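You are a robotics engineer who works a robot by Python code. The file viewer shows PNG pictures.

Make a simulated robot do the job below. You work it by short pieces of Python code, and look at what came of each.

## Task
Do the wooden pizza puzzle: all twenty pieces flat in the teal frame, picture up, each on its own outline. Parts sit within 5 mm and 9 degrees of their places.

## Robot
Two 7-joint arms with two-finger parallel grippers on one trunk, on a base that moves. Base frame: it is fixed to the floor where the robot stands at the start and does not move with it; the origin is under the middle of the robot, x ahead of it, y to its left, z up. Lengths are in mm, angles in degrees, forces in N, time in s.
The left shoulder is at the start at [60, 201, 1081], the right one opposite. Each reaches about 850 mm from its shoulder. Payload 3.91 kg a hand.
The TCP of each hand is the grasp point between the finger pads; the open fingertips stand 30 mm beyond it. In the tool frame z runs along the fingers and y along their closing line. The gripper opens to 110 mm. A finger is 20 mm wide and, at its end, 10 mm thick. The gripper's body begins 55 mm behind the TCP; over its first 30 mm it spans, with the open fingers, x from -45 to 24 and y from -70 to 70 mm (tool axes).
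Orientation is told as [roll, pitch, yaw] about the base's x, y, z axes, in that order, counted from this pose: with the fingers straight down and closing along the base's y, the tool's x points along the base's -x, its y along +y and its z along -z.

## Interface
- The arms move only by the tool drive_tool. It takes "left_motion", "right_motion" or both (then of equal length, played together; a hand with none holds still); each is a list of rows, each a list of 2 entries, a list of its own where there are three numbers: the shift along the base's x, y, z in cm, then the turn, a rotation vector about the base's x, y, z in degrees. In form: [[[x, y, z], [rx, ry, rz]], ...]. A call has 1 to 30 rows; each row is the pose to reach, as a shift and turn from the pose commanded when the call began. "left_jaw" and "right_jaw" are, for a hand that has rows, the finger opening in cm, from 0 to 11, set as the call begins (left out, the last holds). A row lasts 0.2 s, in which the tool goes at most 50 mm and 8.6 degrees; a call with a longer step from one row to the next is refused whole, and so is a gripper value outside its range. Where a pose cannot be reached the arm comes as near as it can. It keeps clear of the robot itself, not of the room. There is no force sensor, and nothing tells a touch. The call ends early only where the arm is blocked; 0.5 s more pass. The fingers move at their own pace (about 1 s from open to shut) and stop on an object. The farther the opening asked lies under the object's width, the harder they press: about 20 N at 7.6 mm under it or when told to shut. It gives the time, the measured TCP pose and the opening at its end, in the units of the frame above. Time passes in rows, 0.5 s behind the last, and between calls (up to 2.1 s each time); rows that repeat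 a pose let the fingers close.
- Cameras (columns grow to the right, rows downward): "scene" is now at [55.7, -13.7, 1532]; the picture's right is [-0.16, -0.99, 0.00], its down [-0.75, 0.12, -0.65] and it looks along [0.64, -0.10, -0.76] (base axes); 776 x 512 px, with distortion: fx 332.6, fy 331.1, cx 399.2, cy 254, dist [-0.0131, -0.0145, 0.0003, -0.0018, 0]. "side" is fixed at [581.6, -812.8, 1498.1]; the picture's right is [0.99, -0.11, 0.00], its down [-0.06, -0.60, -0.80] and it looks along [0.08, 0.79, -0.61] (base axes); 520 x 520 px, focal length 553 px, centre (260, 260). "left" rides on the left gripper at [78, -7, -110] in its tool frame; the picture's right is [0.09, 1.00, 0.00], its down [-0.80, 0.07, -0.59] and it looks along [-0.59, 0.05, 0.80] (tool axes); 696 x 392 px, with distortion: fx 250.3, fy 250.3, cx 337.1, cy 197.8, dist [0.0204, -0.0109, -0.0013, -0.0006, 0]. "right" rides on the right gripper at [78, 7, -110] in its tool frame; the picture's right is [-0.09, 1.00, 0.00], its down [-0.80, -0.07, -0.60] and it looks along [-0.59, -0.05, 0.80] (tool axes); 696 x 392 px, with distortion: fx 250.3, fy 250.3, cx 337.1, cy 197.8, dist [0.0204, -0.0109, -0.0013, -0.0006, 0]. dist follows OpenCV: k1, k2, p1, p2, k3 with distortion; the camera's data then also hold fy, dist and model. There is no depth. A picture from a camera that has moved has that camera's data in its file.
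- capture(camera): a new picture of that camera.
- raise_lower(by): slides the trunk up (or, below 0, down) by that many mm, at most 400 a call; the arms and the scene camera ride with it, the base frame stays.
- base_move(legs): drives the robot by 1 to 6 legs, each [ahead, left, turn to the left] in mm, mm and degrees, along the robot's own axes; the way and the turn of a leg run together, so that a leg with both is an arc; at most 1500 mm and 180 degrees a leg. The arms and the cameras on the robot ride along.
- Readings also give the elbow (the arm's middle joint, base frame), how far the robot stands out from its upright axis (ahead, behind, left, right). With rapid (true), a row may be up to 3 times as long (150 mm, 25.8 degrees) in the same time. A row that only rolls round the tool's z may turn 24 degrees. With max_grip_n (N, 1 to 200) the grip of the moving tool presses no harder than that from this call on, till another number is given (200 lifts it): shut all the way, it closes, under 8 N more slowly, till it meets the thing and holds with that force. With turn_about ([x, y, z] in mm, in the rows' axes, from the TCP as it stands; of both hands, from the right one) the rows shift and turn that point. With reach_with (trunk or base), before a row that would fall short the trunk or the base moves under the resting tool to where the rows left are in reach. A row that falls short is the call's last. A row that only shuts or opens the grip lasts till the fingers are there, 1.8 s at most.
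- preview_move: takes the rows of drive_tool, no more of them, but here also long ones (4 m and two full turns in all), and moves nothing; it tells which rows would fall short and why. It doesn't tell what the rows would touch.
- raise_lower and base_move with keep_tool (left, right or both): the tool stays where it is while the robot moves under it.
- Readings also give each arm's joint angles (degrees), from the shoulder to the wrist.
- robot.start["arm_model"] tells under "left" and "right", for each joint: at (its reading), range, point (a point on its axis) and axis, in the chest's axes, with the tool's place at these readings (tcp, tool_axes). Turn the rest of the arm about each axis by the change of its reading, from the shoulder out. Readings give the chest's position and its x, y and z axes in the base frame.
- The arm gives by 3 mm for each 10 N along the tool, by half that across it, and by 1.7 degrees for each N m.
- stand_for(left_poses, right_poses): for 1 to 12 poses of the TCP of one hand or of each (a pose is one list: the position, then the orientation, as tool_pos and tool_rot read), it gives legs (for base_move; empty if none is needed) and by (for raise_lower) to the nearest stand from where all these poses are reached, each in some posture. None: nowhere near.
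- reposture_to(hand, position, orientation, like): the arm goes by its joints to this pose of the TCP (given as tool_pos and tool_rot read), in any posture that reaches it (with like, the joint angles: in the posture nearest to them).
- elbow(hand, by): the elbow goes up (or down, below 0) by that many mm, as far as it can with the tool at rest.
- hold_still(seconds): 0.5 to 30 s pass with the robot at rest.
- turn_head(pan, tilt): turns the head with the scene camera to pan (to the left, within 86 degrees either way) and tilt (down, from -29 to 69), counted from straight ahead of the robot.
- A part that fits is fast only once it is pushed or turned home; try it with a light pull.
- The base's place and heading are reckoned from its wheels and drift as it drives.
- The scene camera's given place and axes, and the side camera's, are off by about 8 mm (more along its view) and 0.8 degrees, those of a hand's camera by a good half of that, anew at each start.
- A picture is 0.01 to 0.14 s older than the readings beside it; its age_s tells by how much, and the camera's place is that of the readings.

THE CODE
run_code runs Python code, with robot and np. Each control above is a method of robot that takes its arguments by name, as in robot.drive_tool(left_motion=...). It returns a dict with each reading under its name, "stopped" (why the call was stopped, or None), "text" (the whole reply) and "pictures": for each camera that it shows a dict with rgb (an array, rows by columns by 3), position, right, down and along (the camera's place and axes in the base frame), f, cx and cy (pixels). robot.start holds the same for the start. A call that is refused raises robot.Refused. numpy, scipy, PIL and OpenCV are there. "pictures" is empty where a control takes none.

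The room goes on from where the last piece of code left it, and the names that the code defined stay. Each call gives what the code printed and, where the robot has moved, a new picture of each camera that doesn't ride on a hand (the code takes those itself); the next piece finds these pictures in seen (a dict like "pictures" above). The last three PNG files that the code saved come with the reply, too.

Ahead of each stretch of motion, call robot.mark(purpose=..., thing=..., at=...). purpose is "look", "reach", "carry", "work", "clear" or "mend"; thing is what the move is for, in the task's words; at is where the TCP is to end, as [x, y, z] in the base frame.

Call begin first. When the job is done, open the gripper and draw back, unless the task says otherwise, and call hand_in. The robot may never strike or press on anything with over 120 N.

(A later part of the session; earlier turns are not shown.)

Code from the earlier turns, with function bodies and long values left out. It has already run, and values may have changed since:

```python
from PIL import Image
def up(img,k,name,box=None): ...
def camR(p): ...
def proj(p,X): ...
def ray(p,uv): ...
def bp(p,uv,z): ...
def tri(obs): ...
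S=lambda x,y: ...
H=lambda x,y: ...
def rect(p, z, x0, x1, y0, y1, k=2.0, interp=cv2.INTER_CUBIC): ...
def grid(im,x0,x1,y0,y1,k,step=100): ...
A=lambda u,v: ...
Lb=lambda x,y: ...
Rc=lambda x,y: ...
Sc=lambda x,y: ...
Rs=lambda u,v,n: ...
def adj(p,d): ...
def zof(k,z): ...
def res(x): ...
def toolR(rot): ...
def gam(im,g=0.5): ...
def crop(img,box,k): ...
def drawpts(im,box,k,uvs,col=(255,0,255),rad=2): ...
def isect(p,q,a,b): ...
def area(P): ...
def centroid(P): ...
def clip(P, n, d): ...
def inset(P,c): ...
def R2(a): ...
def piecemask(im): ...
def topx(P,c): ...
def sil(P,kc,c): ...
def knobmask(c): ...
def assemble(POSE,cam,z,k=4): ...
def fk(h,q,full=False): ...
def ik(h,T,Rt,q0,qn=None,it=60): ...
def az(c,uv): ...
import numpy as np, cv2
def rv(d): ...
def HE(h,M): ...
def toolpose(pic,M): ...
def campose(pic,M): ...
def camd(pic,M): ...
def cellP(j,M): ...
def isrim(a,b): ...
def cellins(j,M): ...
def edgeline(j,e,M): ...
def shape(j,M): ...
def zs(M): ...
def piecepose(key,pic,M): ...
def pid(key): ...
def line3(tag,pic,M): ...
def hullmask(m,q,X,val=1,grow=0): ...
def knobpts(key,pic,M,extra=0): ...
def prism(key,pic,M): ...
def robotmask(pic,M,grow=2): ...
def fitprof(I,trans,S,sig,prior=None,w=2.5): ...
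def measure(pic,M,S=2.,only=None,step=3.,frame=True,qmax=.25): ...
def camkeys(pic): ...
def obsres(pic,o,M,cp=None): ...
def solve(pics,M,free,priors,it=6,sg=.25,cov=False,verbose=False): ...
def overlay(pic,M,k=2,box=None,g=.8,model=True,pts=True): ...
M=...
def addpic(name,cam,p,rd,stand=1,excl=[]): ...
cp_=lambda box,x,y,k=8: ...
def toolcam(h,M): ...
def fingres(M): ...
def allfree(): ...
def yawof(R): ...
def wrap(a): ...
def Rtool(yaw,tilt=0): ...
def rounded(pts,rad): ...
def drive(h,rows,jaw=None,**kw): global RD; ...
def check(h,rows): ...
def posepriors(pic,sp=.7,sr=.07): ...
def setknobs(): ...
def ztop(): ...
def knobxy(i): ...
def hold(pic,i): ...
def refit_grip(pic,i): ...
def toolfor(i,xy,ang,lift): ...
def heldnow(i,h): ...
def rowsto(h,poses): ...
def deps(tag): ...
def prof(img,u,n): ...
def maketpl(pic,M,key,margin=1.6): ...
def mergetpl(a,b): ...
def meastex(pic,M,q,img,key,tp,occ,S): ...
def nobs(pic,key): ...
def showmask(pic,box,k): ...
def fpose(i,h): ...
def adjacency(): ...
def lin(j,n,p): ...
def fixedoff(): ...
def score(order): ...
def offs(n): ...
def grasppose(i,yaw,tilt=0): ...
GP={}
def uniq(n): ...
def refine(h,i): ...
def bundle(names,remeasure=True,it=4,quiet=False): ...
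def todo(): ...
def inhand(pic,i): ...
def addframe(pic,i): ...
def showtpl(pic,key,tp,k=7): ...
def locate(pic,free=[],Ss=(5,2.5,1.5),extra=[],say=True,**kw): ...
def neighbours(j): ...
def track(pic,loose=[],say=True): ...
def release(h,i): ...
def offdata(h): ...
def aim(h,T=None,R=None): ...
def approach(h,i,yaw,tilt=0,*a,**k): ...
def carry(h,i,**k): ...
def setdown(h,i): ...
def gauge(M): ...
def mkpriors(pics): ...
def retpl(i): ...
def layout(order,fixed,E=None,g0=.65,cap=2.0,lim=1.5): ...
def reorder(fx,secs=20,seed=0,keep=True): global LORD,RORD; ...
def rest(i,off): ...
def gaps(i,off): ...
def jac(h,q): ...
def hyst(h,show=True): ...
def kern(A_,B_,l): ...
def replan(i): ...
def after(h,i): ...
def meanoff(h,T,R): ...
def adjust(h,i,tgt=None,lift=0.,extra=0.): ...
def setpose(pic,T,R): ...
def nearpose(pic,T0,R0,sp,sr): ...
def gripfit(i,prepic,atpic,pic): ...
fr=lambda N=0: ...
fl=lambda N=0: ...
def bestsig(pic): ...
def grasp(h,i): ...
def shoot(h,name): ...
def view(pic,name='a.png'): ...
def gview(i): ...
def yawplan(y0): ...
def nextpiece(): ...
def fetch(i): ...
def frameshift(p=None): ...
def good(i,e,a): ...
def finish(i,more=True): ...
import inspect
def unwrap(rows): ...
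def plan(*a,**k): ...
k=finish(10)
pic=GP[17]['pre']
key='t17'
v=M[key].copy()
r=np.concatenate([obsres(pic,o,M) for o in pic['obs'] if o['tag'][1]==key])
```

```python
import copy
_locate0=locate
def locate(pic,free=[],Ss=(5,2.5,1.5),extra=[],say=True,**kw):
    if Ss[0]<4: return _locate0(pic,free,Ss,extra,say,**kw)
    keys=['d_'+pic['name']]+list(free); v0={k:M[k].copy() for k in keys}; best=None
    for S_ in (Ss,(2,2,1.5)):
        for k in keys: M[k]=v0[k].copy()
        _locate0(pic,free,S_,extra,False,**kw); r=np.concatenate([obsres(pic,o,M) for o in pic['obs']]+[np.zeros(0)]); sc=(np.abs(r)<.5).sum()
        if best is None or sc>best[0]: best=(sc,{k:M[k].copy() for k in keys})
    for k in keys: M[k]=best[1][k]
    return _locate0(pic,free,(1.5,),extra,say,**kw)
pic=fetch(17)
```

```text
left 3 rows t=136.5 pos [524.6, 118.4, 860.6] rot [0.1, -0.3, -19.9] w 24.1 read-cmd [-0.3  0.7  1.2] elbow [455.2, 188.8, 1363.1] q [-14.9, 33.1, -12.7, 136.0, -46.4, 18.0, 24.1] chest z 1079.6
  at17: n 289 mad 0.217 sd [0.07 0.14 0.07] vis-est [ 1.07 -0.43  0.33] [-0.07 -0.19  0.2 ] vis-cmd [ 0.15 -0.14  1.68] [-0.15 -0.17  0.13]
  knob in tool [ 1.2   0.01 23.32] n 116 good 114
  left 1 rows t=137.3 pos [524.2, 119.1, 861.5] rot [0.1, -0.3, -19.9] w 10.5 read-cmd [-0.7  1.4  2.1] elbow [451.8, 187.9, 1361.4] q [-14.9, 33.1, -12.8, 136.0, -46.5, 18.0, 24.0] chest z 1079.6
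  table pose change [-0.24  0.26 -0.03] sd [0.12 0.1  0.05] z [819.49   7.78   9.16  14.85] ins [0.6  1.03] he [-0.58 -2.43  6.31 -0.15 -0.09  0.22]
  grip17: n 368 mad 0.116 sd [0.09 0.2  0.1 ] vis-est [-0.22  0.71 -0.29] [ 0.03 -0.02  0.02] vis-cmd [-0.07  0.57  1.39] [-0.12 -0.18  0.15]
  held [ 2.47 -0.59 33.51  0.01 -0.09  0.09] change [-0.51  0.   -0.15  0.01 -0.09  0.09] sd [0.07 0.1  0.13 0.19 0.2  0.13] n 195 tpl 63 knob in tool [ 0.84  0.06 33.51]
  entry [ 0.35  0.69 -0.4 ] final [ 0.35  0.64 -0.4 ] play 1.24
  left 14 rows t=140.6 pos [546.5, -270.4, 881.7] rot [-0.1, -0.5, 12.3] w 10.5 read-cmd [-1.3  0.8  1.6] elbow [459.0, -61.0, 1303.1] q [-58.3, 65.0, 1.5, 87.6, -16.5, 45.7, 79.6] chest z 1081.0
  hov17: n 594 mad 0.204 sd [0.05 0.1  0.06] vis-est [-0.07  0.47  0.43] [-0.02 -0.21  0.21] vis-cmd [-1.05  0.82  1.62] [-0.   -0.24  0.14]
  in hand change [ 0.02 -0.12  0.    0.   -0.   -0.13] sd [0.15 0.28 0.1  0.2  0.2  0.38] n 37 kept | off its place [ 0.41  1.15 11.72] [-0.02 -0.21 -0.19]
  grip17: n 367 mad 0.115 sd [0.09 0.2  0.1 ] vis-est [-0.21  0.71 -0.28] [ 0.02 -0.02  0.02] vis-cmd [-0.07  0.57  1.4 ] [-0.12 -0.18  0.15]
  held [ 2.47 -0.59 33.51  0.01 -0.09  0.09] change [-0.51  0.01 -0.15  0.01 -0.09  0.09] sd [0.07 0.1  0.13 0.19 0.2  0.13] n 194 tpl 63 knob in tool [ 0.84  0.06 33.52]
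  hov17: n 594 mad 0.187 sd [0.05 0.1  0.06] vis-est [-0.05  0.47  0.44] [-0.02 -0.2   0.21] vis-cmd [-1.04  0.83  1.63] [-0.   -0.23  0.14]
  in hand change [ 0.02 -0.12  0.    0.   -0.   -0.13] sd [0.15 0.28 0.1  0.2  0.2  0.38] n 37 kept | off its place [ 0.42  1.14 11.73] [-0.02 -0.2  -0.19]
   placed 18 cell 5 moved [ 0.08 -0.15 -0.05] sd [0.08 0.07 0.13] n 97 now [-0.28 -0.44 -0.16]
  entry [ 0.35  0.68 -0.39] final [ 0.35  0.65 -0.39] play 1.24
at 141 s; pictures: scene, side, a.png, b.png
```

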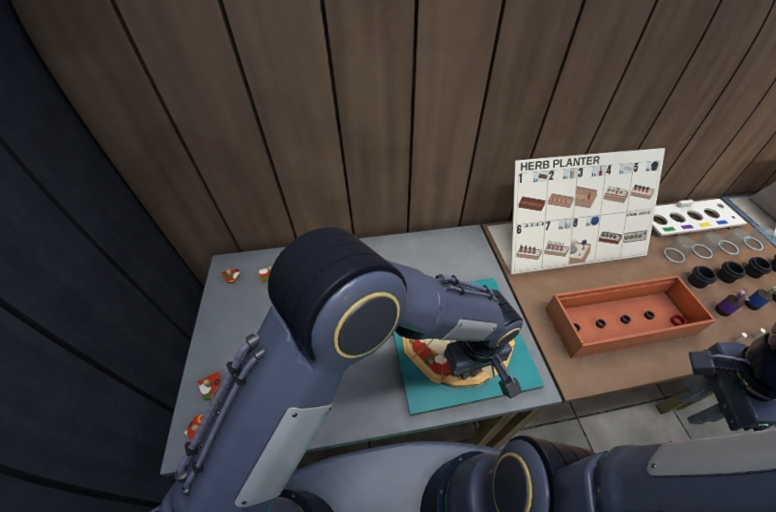

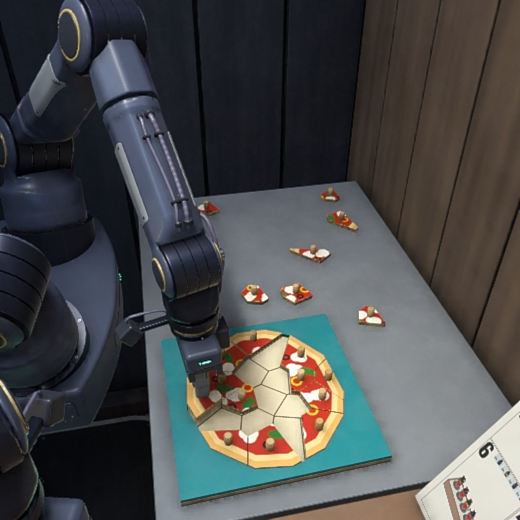

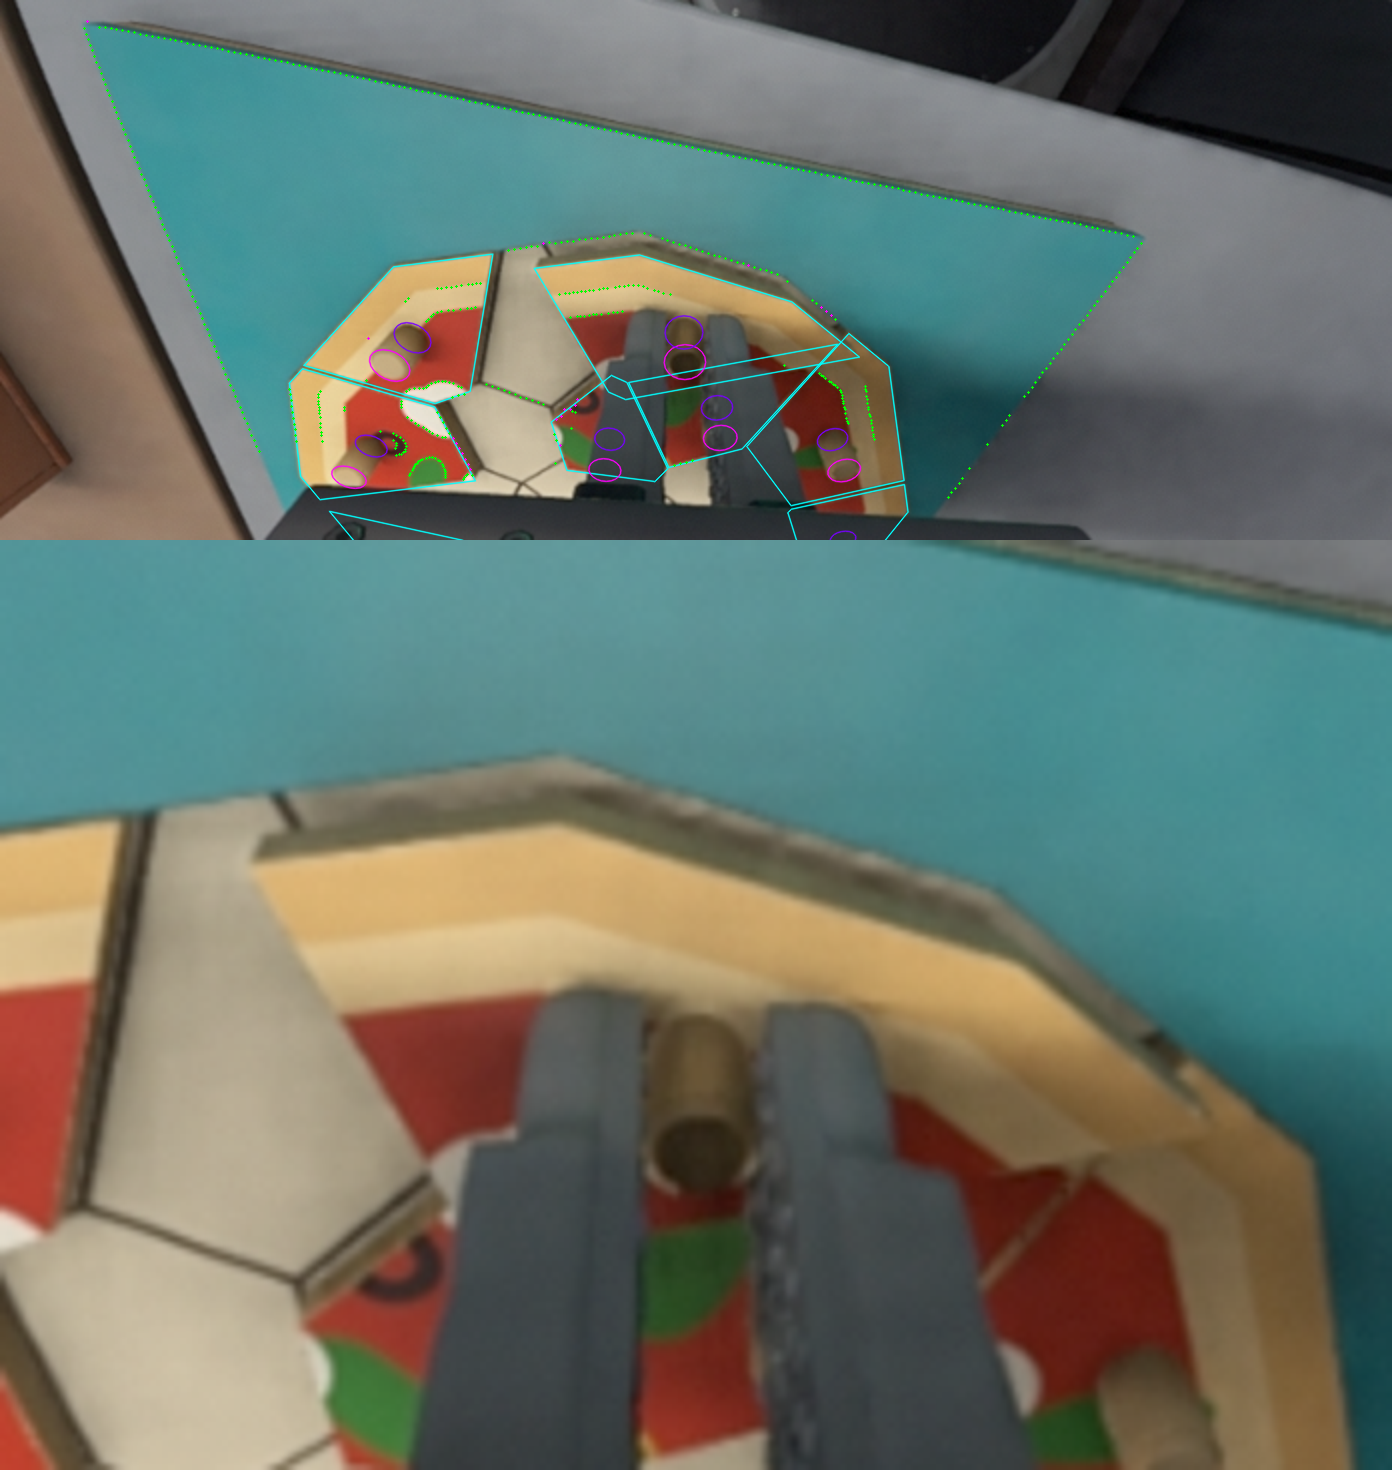

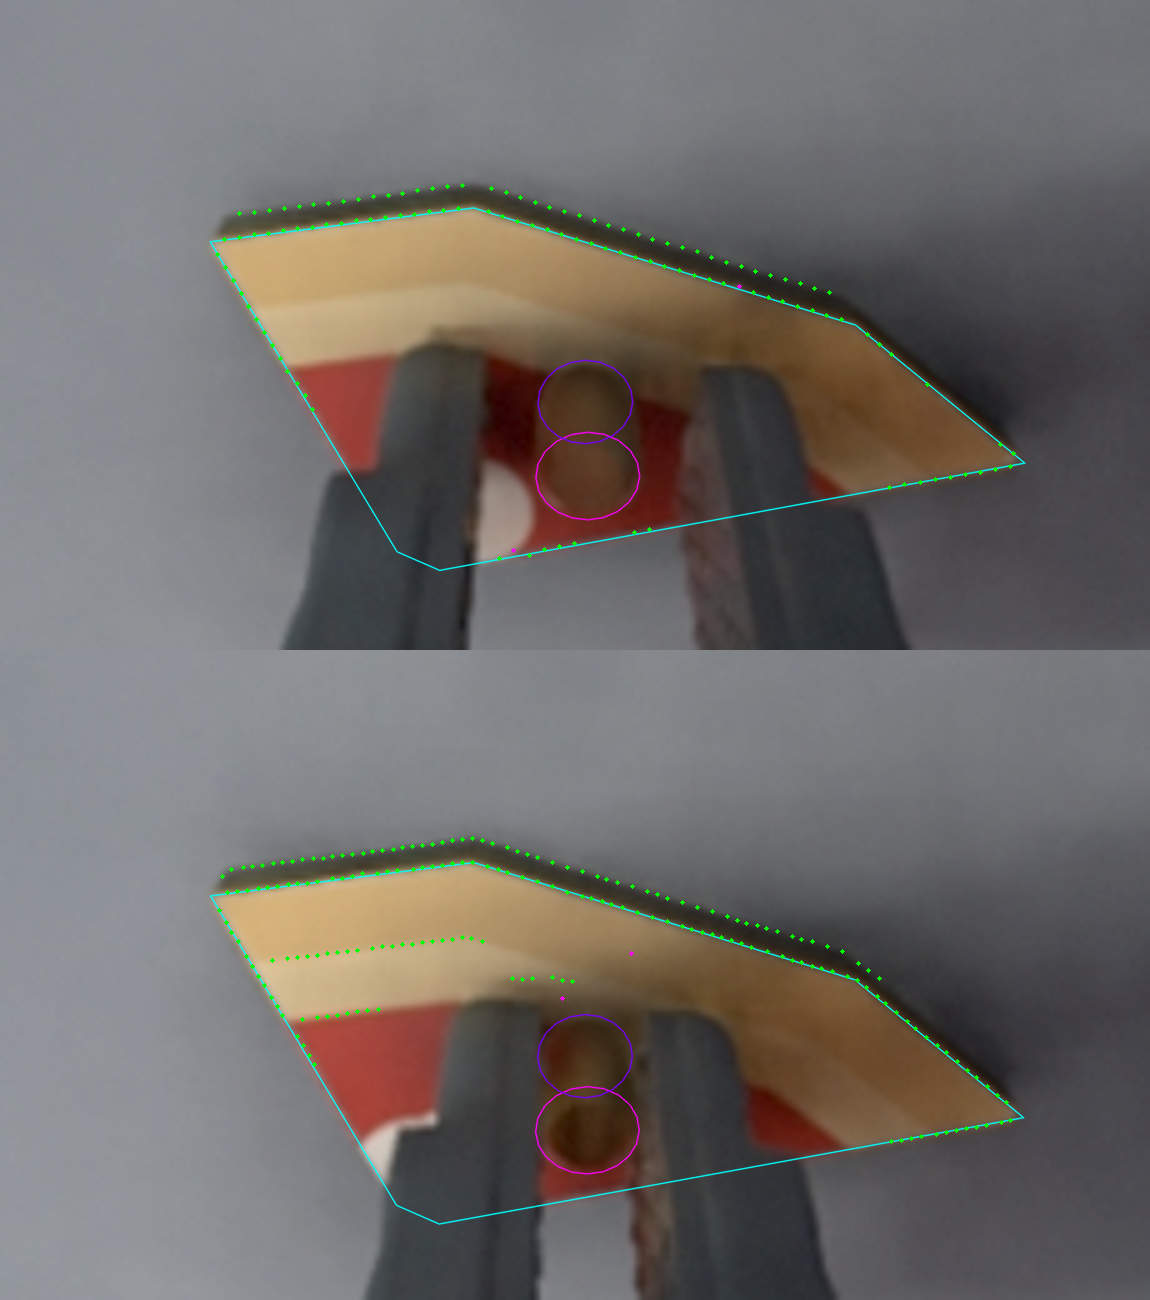

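```python
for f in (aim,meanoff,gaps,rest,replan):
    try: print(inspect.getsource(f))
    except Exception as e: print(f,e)
ent=GP[17]['ent']
for d in ([0,0,0],[.7,0,0],[-.7,0,0],[0,.7,0],[0,-.7,0],[0,0,.3],[0,0,-.3]): print(d,gaps(17,ent+np.array(d)))
print(meanoff('left'))
```

```text
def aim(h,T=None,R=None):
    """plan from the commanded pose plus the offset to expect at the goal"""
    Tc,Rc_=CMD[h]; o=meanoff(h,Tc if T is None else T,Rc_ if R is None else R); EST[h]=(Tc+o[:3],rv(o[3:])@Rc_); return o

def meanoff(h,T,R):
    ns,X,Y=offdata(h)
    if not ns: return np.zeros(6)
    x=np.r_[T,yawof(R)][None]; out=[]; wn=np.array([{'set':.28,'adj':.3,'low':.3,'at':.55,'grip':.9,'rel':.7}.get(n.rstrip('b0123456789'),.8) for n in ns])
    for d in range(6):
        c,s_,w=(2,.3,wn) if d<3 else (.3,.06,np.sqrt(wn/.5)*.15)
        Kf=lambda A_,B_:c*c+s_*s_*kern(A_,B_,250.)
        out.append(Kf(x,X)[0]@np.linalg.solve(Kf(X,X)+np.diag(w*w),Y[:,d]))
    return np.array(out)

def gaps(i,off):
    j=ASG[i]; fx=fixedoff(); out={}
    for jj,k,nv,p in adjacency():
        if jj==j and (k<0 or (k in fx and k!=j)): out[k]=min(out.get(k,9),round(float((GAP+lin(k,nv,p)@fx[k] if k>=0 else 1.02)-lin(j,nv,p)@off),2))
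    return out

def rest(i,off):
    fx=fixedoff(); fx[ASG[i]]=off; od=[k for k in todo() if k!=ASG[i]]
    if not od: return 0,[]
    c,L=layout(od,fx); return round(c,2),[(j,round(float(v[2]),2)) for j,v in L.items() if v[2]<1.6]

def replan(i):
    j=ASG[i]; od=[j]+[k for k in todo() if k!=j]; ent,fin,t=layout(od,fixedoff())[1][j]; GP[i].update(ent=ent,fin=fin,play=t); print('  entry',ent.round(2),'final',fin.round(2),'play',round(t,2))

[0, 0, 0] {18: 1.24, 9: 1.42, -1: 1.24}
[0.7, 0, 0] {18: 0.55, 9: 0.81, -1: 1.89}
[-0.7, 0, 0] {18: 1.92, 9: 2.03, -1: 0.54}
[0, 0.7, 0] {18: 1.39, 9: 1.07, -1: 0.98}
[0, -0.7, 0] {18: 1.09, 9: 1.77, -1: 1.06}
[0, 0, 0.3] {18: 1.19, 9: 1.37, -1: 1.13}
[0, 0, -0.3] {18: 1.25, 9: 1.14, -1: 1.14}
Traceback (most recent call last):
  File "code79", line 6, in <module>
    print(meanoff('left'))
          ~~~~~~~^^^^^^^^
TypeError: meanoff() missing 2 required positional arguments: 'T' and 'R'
at 141 s; pictures: none, as the robot has not moved
```

```python
k=finish(17); print(k)
```

```text
mean offset [-0.99  0.37  1.21  0.   -0.04 -0.06]
  left 5 rows t=141.9 pos [548.2, -270.6, 870.9] rot [-0.1, -0.5, 12.3] w 11.1 read-cmd [0.4 0.6 2.3] elbow [459.6, -66.0, 1298.2] q [-58.3, 66.5, 1.2, 87.5, -16.7, 44.3, 79.7] chest z 1081.0
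  set17: n 548 mad 0.110 sd [0.04 0.08 0.05] vis-est [-0.04  0.07  0.29] [-0.02 -0.23  0.19] vis-cmd [-1.03  0.44  1.5 ] [-0.02 -0.27  0.13]
  in hand change [ 0.05 -0.1   0.   -0.    0.    0.32] sd [0.22 0.27 0.1  0.2  0.2  0.52] n 36 kept | off its place [0.45 0.7  0.18] [-0.02 -0.23 -0.2 ]
  wanted [ 0.35  0.65 -0.39] gaps {18: 1.11, 9: 1.33, -1: 1.26}
   placed 1 cell 18 moved [-0.29  0.83 -0.18] sd [0.55 0.42 0.79] n 3 now [ 0.27  1.75 -0.57]
   placed 2 cell 9 moved [-0.18 -0.13 -0.55] sd [0.11 0.26 0.54] n 14 now [ 0.76  0.36 -0.88]
  now [0.44 0.66 0.18] [-0.01 -0.24 -0.19] gaps {18: 0.61, 9: 0.83, -1: 1.26} rest (0.75, [(19, 0.84)]) planned (0.75, [(19, 0.84)])
  left 1 rows t=142.6 pos [547.9, -270.4, 870.4] rot [0.0, -0.3, 12.3] w 24.0 read-cmd [0.1 0.8 1.8] elbow [457.8, -66.2, 1297.1] q [-58.2, 66.6, 1.2, 87.4, -16.7, 44.4, 79.6] chest z 1081.0
  rel17: n 590 mad 0.114 sd [0.04 0.07 0.05] vis-est [ 0.82  0.3  -0.73] [0.03 0.06 0.03] vis-cmd [-0.22  0.7   0.78] [ 0.02 -0.23  0.16]
  released: off [ 0.64  0.89 -0.59] shift [ 0.2   0.22 -0.4 ] sd [0.09 0.12 0.19] n 55
   placed 1 cell 18 moved [ 0.18 -0.72 -0.22] sd [0.27 0.24 0.7 ] n 9 now [ 0.45  1.03 -0.79]
   placed 2 cell 9 moved [ 0.21  0.07 -0.07] sd [0.21 0.11 0.5 ] n 28 now [ 0.97  0.43 -0.96]
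  plan [(16, -25, np.float64(-12.1), -37), (7, -55, np.float64(109.6), 55), (11, -30, np.float64(108.1), 78), (4, 30, np.float64(-18.1), 12), (9, -50, np.float64(125.9), 76), (15, 70, np.float64(-63.9), 6), (12, 10, np.float64(-87.9), -78), (8, -55, np.float64(132.8), 78)]
  left 17 rows t=146.5 pos [485.0, 268.1, 888.7] rot [-0.1, -0.1, -24.7] w 24.0 read-cmd [-0.5 -0.5  2.2] elbow [352.5, 262.3, 1377.9] q [17.1, 15.9, -12.8, 134.0, -34.8, 24.4, -28.1] chest z 1082.0
  pre16: n 94 mad 0.191 sd [0.33 0.24 0.36] vis-est [ 0.53 -1.04  0.36] [-0.24 -0.11  0.33] vis-cmd [-0.25 -0.78  1.65] [-0.32 -0.09  0.28]
  piece 16 moved in model [-0.03 -0.09  0.07] n 76 mad 0.23
16
at 146 s; pictures: scene, side, a.png, c.png
```

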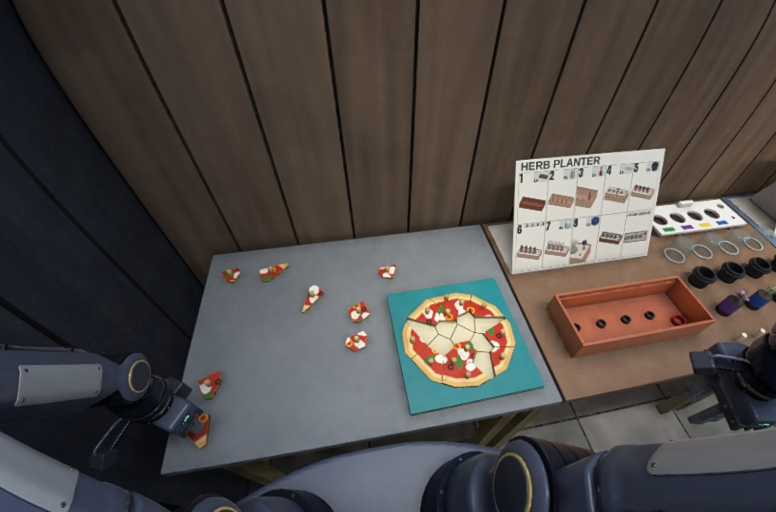

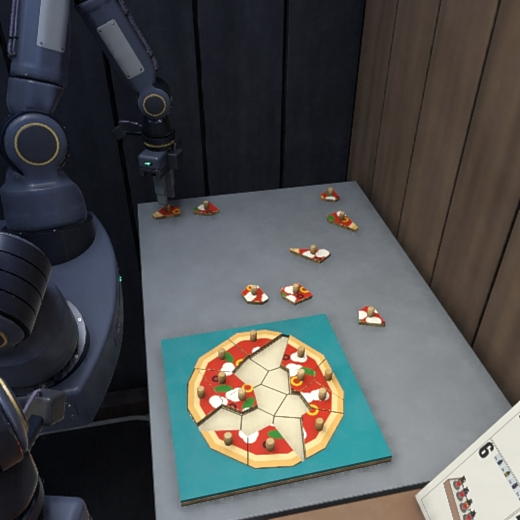

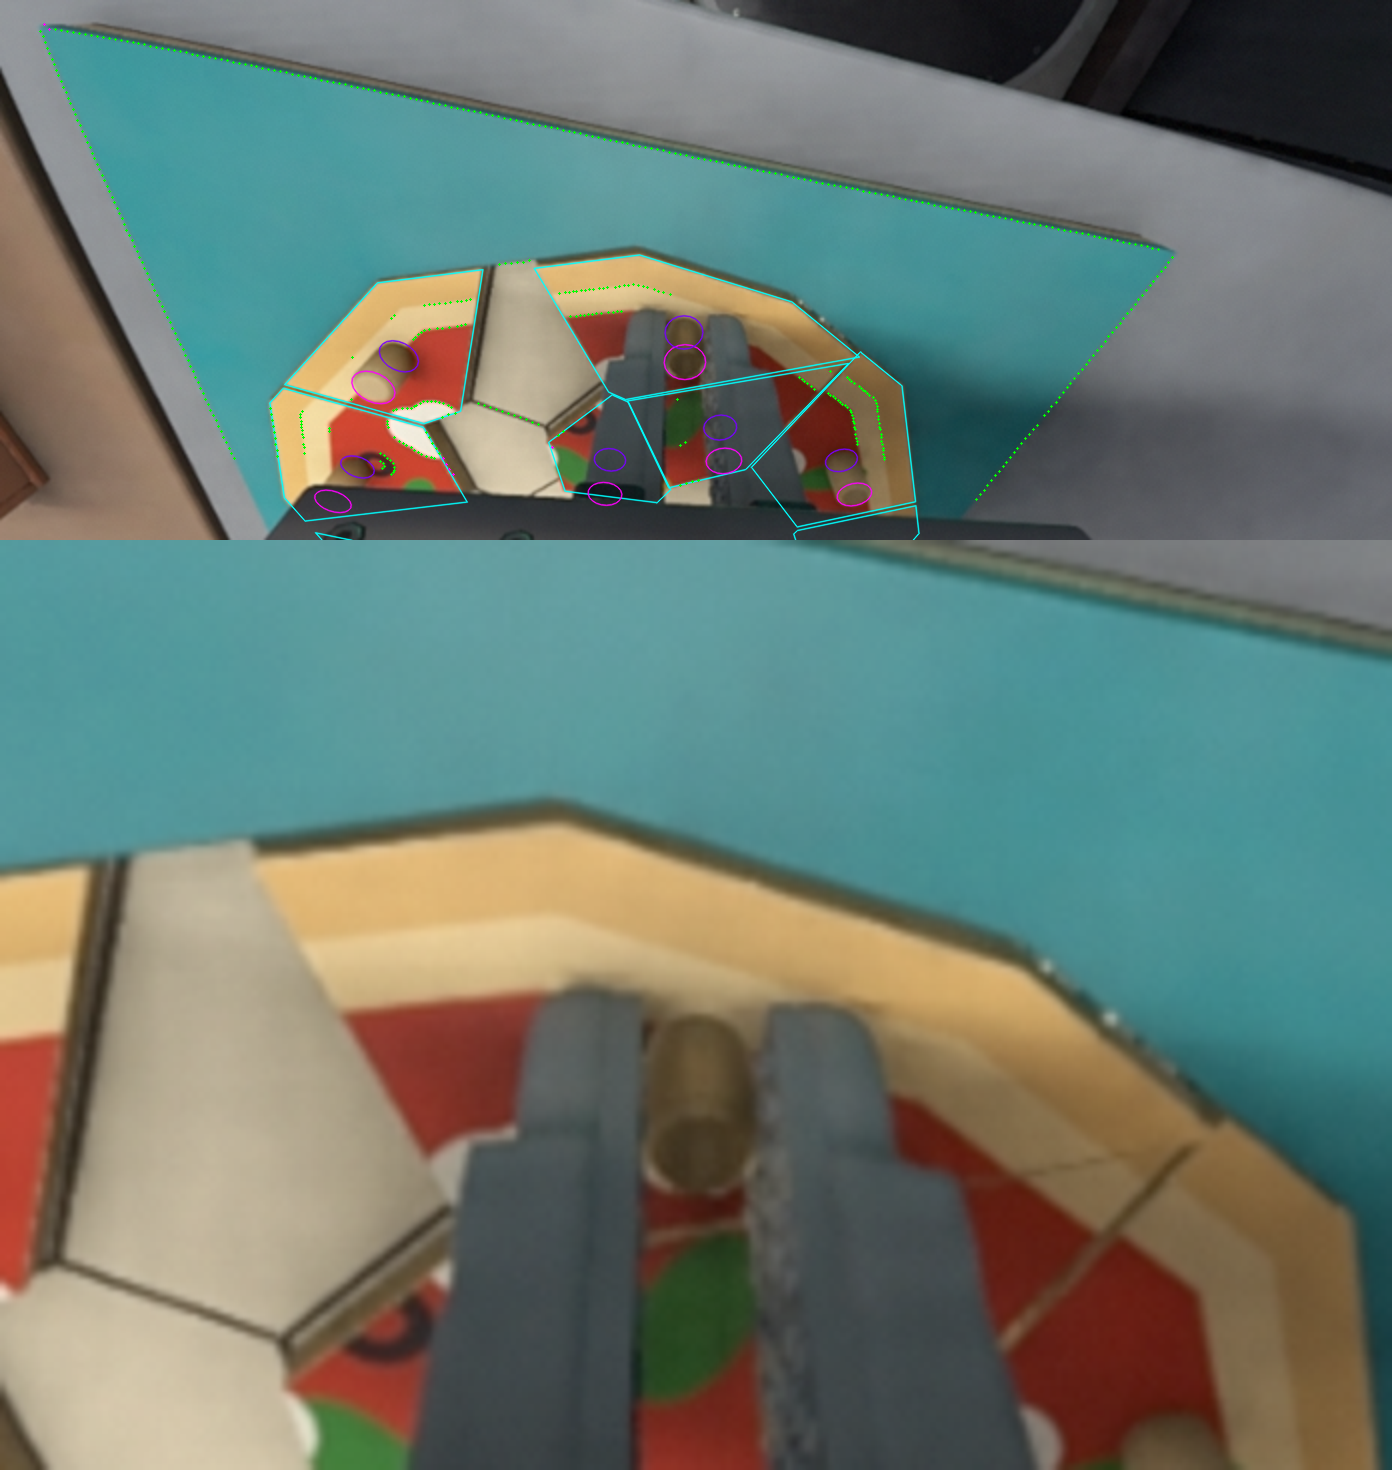

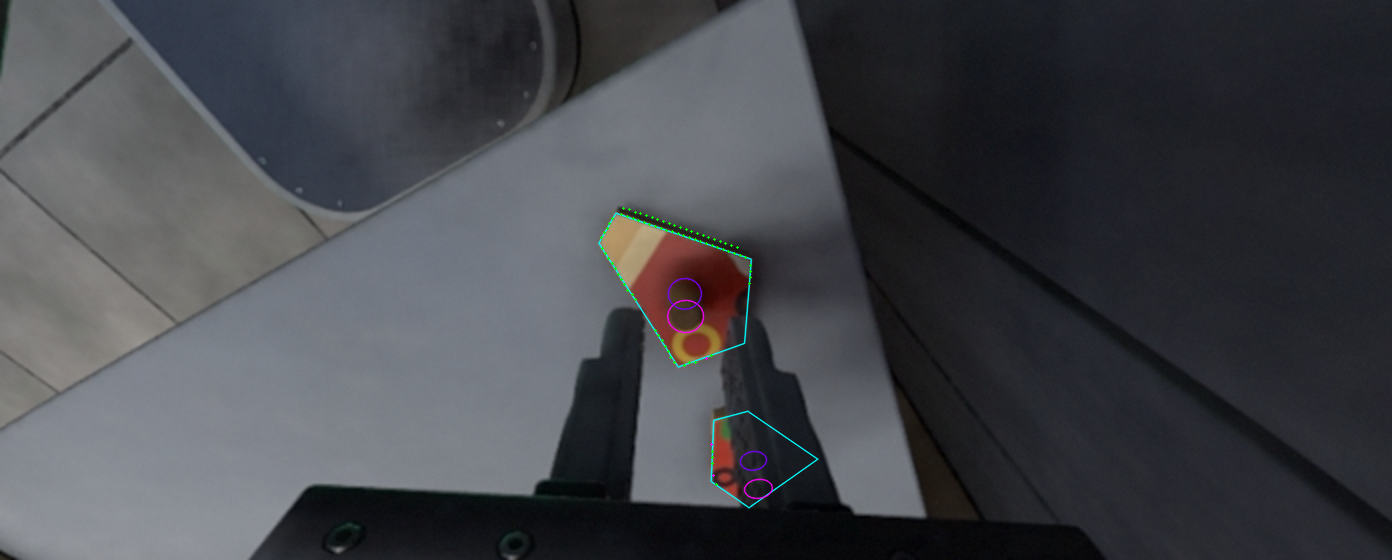

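```python
pic=fetch(16)
```

```text
  left 3 rows t=147.5 pos [486.0, 269.6, 860.9] rot [-0.1, -0.2, -24.7] w 24.0 read-cmd [0.6 1.  1.4] elbow [386.9, 270.8, 1364.0] q [16.6, 22.1, -15.8, 134.0, -38.4, 17.8, -24.7] chest z 1082.0
  at16: n 67 mad 0.217 sd [0.23 0.19 0.35] vis-est [ 0.54 -0.54 -0.05] [-0.18 -0.16  0.31] vis-cmd [-0.19 -0.37  1.28] [-0.28 -0.2   0.28]
  knob in tool [ 0.83  0.31 22.95] n 65 good 64
  left 1 rows t=148.2 pos [486.1, 267.4, 860.6] rot [-0.1, -0.2, -25.2] w 10.7 read-cmd [ 0.7 -1.2  1.1] elbow [387.0, 269.3, 1361.7] q [16.7, 22.2, -15.8, 134.1, -38.7, 17.7, -25.0] chest z 1082.0
  table pose change [ 0.03  0.09 -0.02] sd [0.19 0.17 0.16] z [819.5    7.78   9.16  14.85] ins [0.6  1.02] he [-0.59 -2.45  6.33 -0.15 -0.09  0.22]
  grip16: n 98 mad 0.163 sd [0.29 0.38 0.3 ] vis-est [-0.36  0.21 -0.48] [ 0.03  0.01 -0.45] vis-cmd [-0.55 -0.17  0.79] [-0.25 -0.19 -0.16]
  held [ 0.8  -1.43 32.94  0.04 -0.06 -0.66] change [-0.6  -0.19 -0.56  0.04 -0.06 -0.66] sd [0.14 0.08 0.3  0.21 0.2  0.2 ] n 98 tpl 53 knob in tool [ 0.25  0.13 32.94]
  entry [ 0.73  0.09 -0.15] final [-0.58  0.09 -0.15] play 1.66
  left 19 rows t=153.1 pos [574.8, -315.0, 880.4] rot [0.0, -0.1, -37.3] w 10.7 read-cmd [-1.7  1.2  0.9] elbow [499.0, -68.0, 1263.5] q [-52.1, 72.8, 12.4, 72.9, -27.7, 55.5, 34.9] chest z 1080.1
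  hov16: n 1110 mad 0.236 sd [0.03 0.04 0.05] vis-est [-0.49  0.22 -0.48] [-0.01 -0.14  0.13] vis-cmd [-1.49  0.52  0.7 ] [-0.03 -0.21  0.11]
  in hand change [-0.13  0.02  0.   -0.    0.01  0.11] sd [0.15 0.07 0.1  0.2  0.19 0.49] n 25 kept | off its place [ 0.33  0.3  10.81] [-0.01 -0.14 -0.03]
  grip16: n 98 mad 0.162 sd [0.29 0.38 0.3 ] vis-est [-0.35  0.2  -0.48] [ 0.03  0.01 -0.45] vis-cmd [-0.54 -0.17  0.8 ] [-0.25 -0.19 -0.16]
  held [ 0.8  -1.42 32.95  0.04 -0.06 -0.66] change [-0.6  -0.19 -0.56  0.04 -0.06 -0.66] sd [0.14 0.08 0.3  0.21 0.2  0.2 ] n 98 tpl 53 knob in tool [ 0.24  0.14 32.95]
  hov16: n 1110 mad 0.232 sd [0.03 0.04 0.05] vis-est [-0.49  0.21 -0.45] [-0.   -0.13  0.14] vis-cmd [-1.5   0.52  0.73] [-0.03 -0.2   0.12]
  in hand change [-0.13  0.01  0.   -0.    0.02  0.11] sd [0.15 0.07 0.1  0.2  0.19 0.49] n 25 kept | off its place [ 0.32  0.3  10.83] [-0.   -0.13 -0.03]
   placed 14 cell 10 moved [ 0.23  0.12 -0.06] sd [0.06 0.06 0.1 ] n 88 now [-0.64  0.65  0.03]
   placed 17 cell 8 moved [ 0.18 -0.01 -0.17] sd [0.05 0.07 0.09] n 82 now [ 0.85  0.89 -0.84]
  entry [ 0.81  0.02 -0.15] final [-0.54  0.02 -0.15] play 1.6
at 153 s; pictures: scene, side, a.png, b.png
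```

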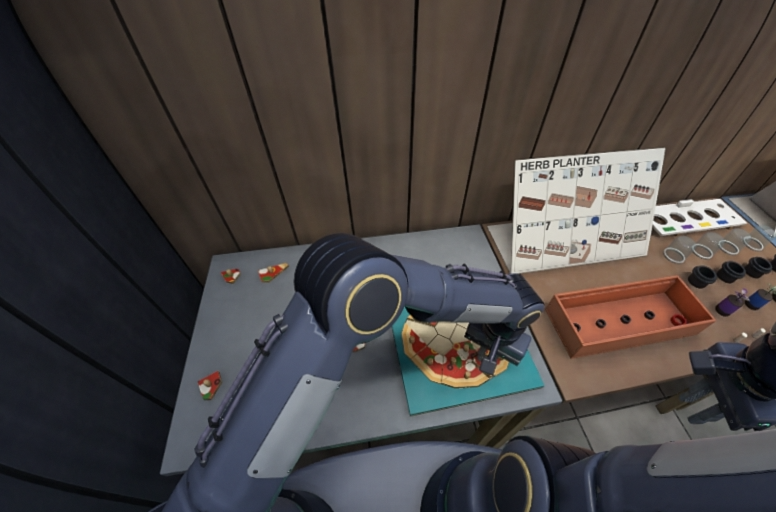

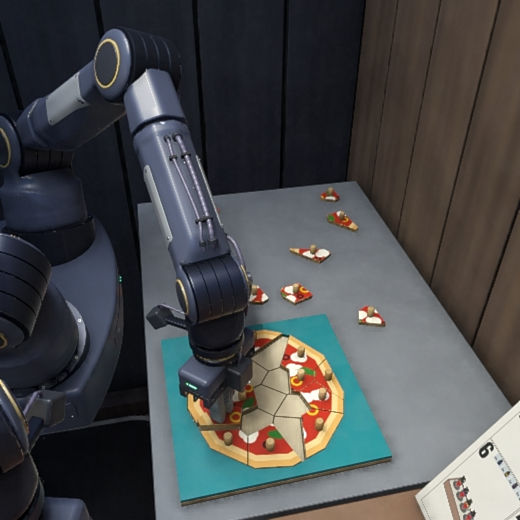

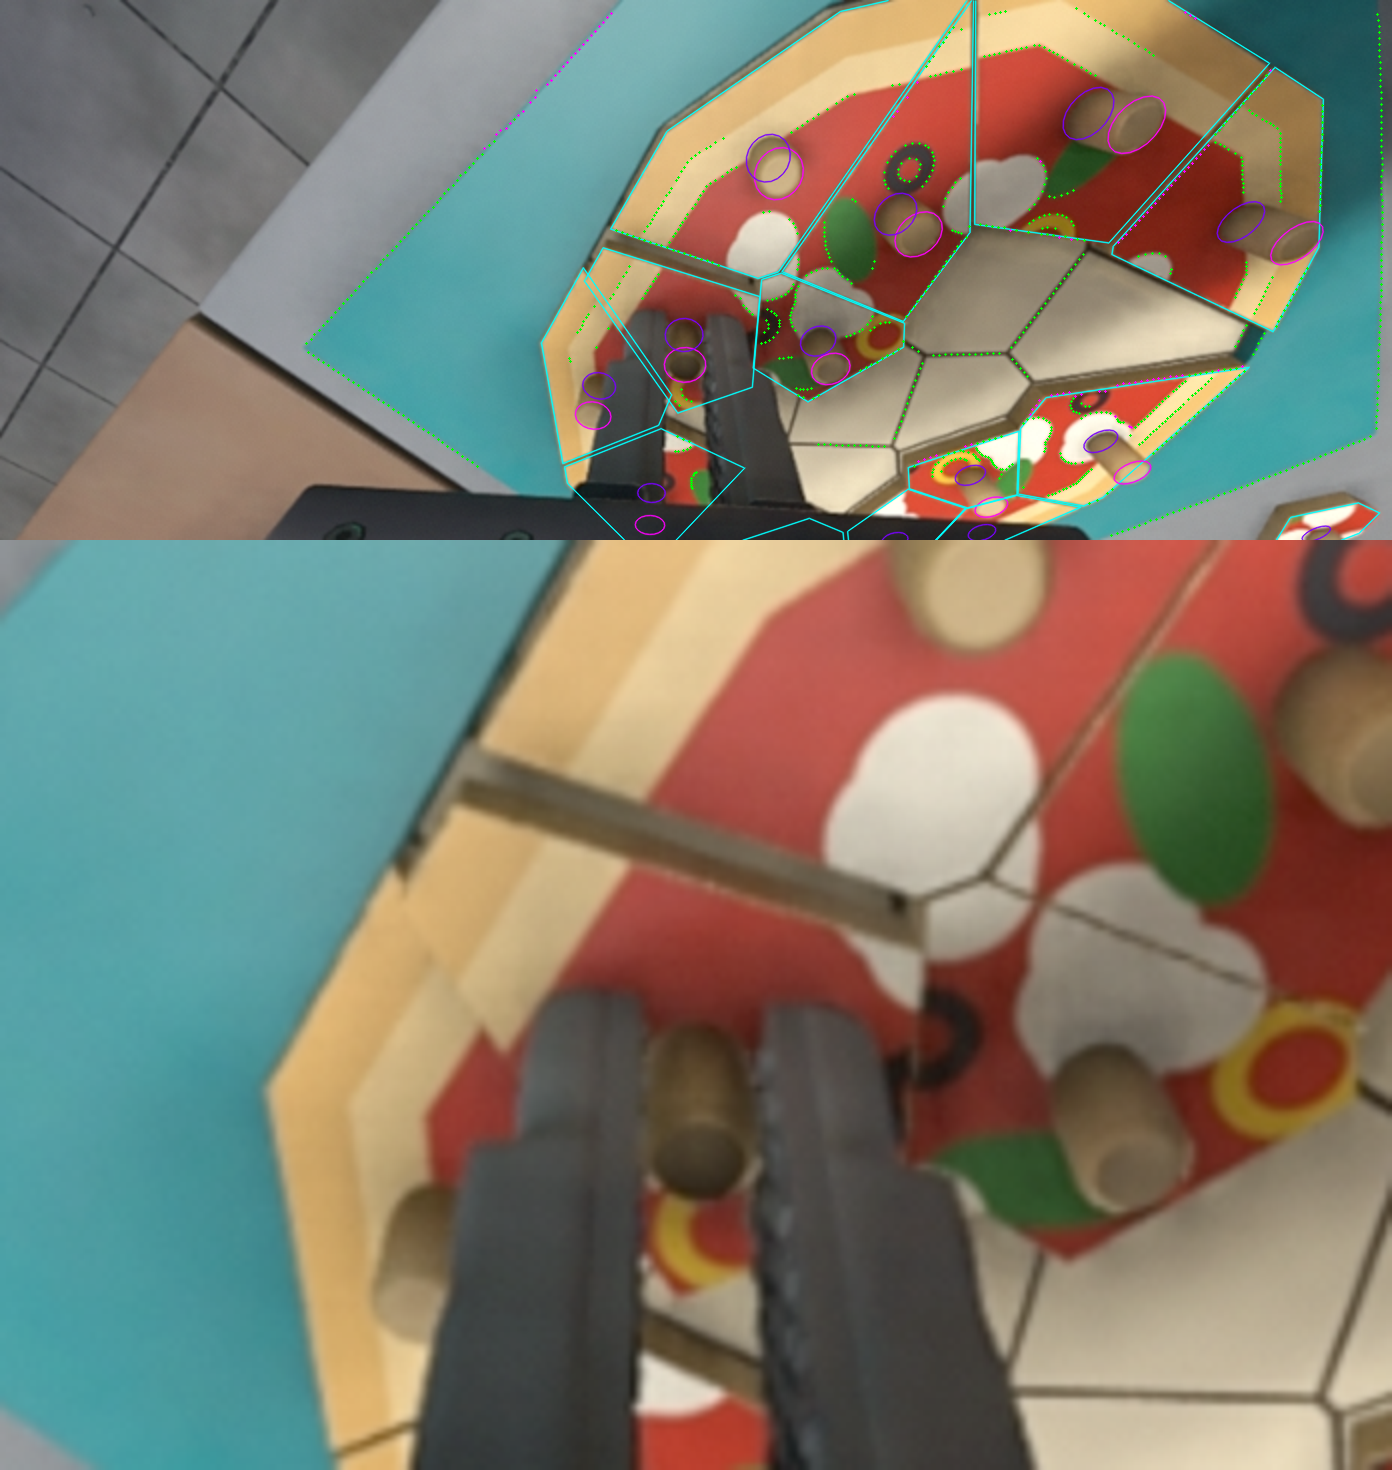

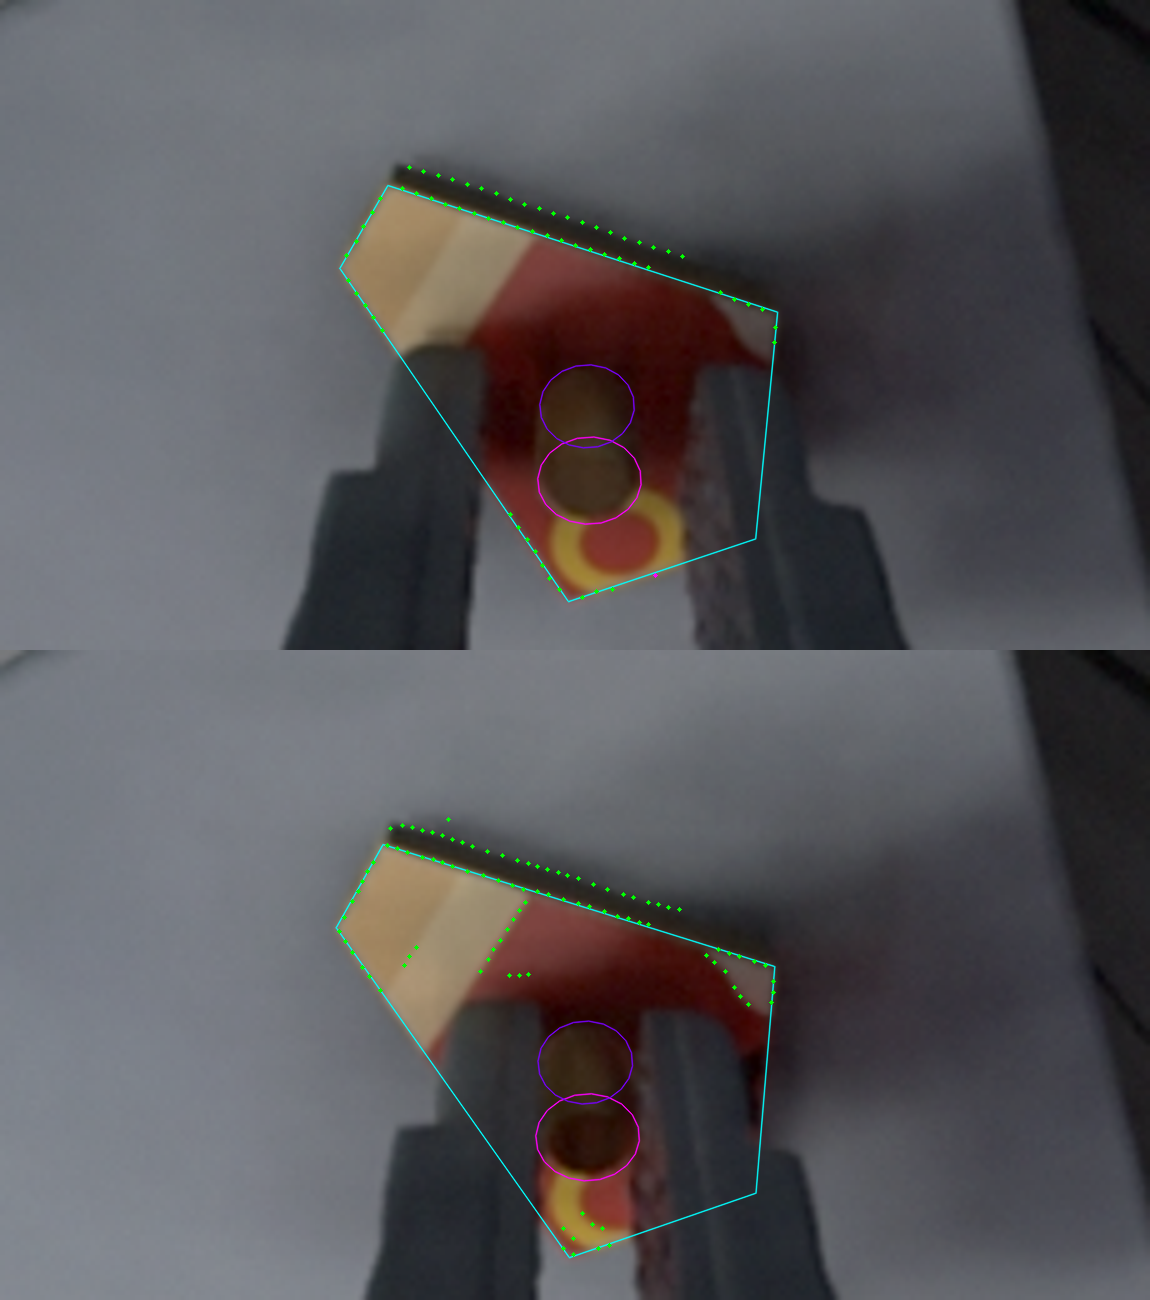

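```python
track(pic,[8,9,18,10,11]); replan(16)
print({j:v.round(2).tolist() for j,v in fixedoff().items()})
print(gaps(16,GP[16]['ent']),rest(16,GP[16]['fin']))
```

```text
placed 1 cell 18 moved [ 0.14 -0.01  0.42] sd [0.08 0.1  0.27] n 72 now [ 0.56  0.9  -0.2 ]
   placed 2 cell 9 moved [ 0.13 -0.01  0.22] sd [0.07 0.07 0.17] n 94 now [ 1.07  0.39 -0.58]
   placed 13 cell 11 moved [ 0.19  0.02 -0.04] sd [0.15 0.05 0.15] n 126 now [ 0.36  1.16 -0.12]
   placed 14 cell 10 moved [ 0.6   0.28 -0.7 ] sd [0.09 0.08 0.12] n 111 now [-0.04  0.94 -0.67]
   placed 17 cell 8 moved [ 0.16  0.03 -0.14] sd [0.06 0.11 0.11] n 82 now [ 1.02  0.91 -0.97]
  entry [ 1.03  0.05 -0.19] final [-0.55  0.05 -0.19] play 1.62
{6: [-0.86, -0.39, -0.19], 18: [0.56, 0.9, -0.2], 9: [1.07, 0.39, -0.58], 13: [1.58, 0.44, 0.21], 0: [0.68, -0.12, -0.09], 2: [0.87, 0.82, 0.12], 3: [0.81, -0.15, -0.04], 11: [0.36, 1.16, -0.12], 10: [-0.04, 0.94, -0.67], 8: [1.02, 0.91, -0.97], 5: [-0.2, -0.47, -0.24], 1: [0.48, 0.09, -0.19]}
{6: 1.62, 18: 1.62, 8: 1.62, -1: 1.98} (0.46, [(19, 1.18), (17, 1.58)])
at 153 s; pictures: none, as the robot has not moved
```

```python
k=finish(16); print(k)
```

```text
mean offset [-1.02  0.31  1.17 -0.01 -0.07 -0.01]
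  left 5 rows t=154.4 pos [574.0, -316.2, 869.1] rot [0.0, -0.2, -37.3] w 10.7 read-cmd [-1.2  0.   1. ] elbow [501.5, -69.4, 1255.1] q [-51.4, 74.2, 13.3, 73.1, -29.5, 54.5, 36.1] chest z 1080.5
  set16: n 1034 mad 0.170 sd [0.03 0.04 0.04] vis-est [ 0.42 -0.15 -0.17] [ 0.06 -0.09  0.21] vis-cmd [-0.6   0.16  0.99] [ 0.06 -0.16  0.2 ]
  in hand change [-0.12  0.02  0.    0.    0.01  0.24] sd [0.15 0.07 0.1  0.2  0.19 0.52] n 23 kept | off its place [-0.08 -0.07 -0.28] [ 0.06 -0.09  0.02]
  wanted [-0.55  0.05 -0.19] gaps {6: 1.32, 18: 2.22, 8: 0.94, -1: 0.91}
  now [-0.07 -0.09 -0.26] [ 0.08 -0.08  0.03] gaps {6: 1.38, 18: 2.22, 8: 0.9, -1: 0.92} rest (0.48, [(19, 1.18), (17, 1.5), (14, 1.59)]) planned (0.46, [(19, 1.18), (17, 1.56)])
  left 1 rows t=155.1 pos [573.7, -315.8, 869.3] rot [0.2, -0.2, -37.5] w 23.9 read-cmd [-1.5  0.4  1.2] elbow [501.5, -69.4, 1255.1] q [-51.4, 74.1, 13.3, 73.1, -29.5, 54.6, 36.0] chest z 1080.4
  rel16: n 999 mad 0.175 sd [0.03 0.04 0.05] vis-est [-0.28  0.43  0.19] [ 0.08  0.04 -0.03] vis-cmd [-0.86  0.56  1.19] [ 0.15 -0.12  0.19]
  released: off [-0.34  0.43 -0.03] shift [-0.28  0.51 -0.06] sd [0.09 0.09 0.22] n 34
   placed 0 cell 6 moved [-0.01 -0.03  0.32] sd [0.16 0.21 0.39] n 19 now [-0.8  -0.46  0.17]
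  plan [(7, -55, np.float64(109.6), 55), (11, -30, np.float64(108.1), 78), (4, 30, np.float64(-18.1), 12), (9, -50, np.float64(125.9), 76), (15, 70, np.float64(-63.9), 6), (12, 10, np.float64(-87.9), -78), (8, -55, np.float64(132.8), 78)]
  left 18 rows t=159.8 pos [869.0, 192.7, 886.6] rot [0.1, 0.0, -54.8] w 23.9 read-cmd [-2.3  0.5  0. ] elbow [578.1, 226.7, 1198.7] q [6.6, 65.7, 13.2, 48.2, -34.5, 69.9, -48.1] chest z 1080.6
  pre7: n 321 mad 0.223 sd [0.12 0.09 0.13] vis-est [-1.61 -0.15 -1.18] [ 0.02 -0.08  0.22] vis-cmd [-2.65 -0.19  0.02] [-0.06 -0.06  0.2 ]
  piece 7 moved in model [-0.02  0.09  0.03] n 71 mad 0.2
7
at 160 s; pictures: scene, side, a.png, c.png
```

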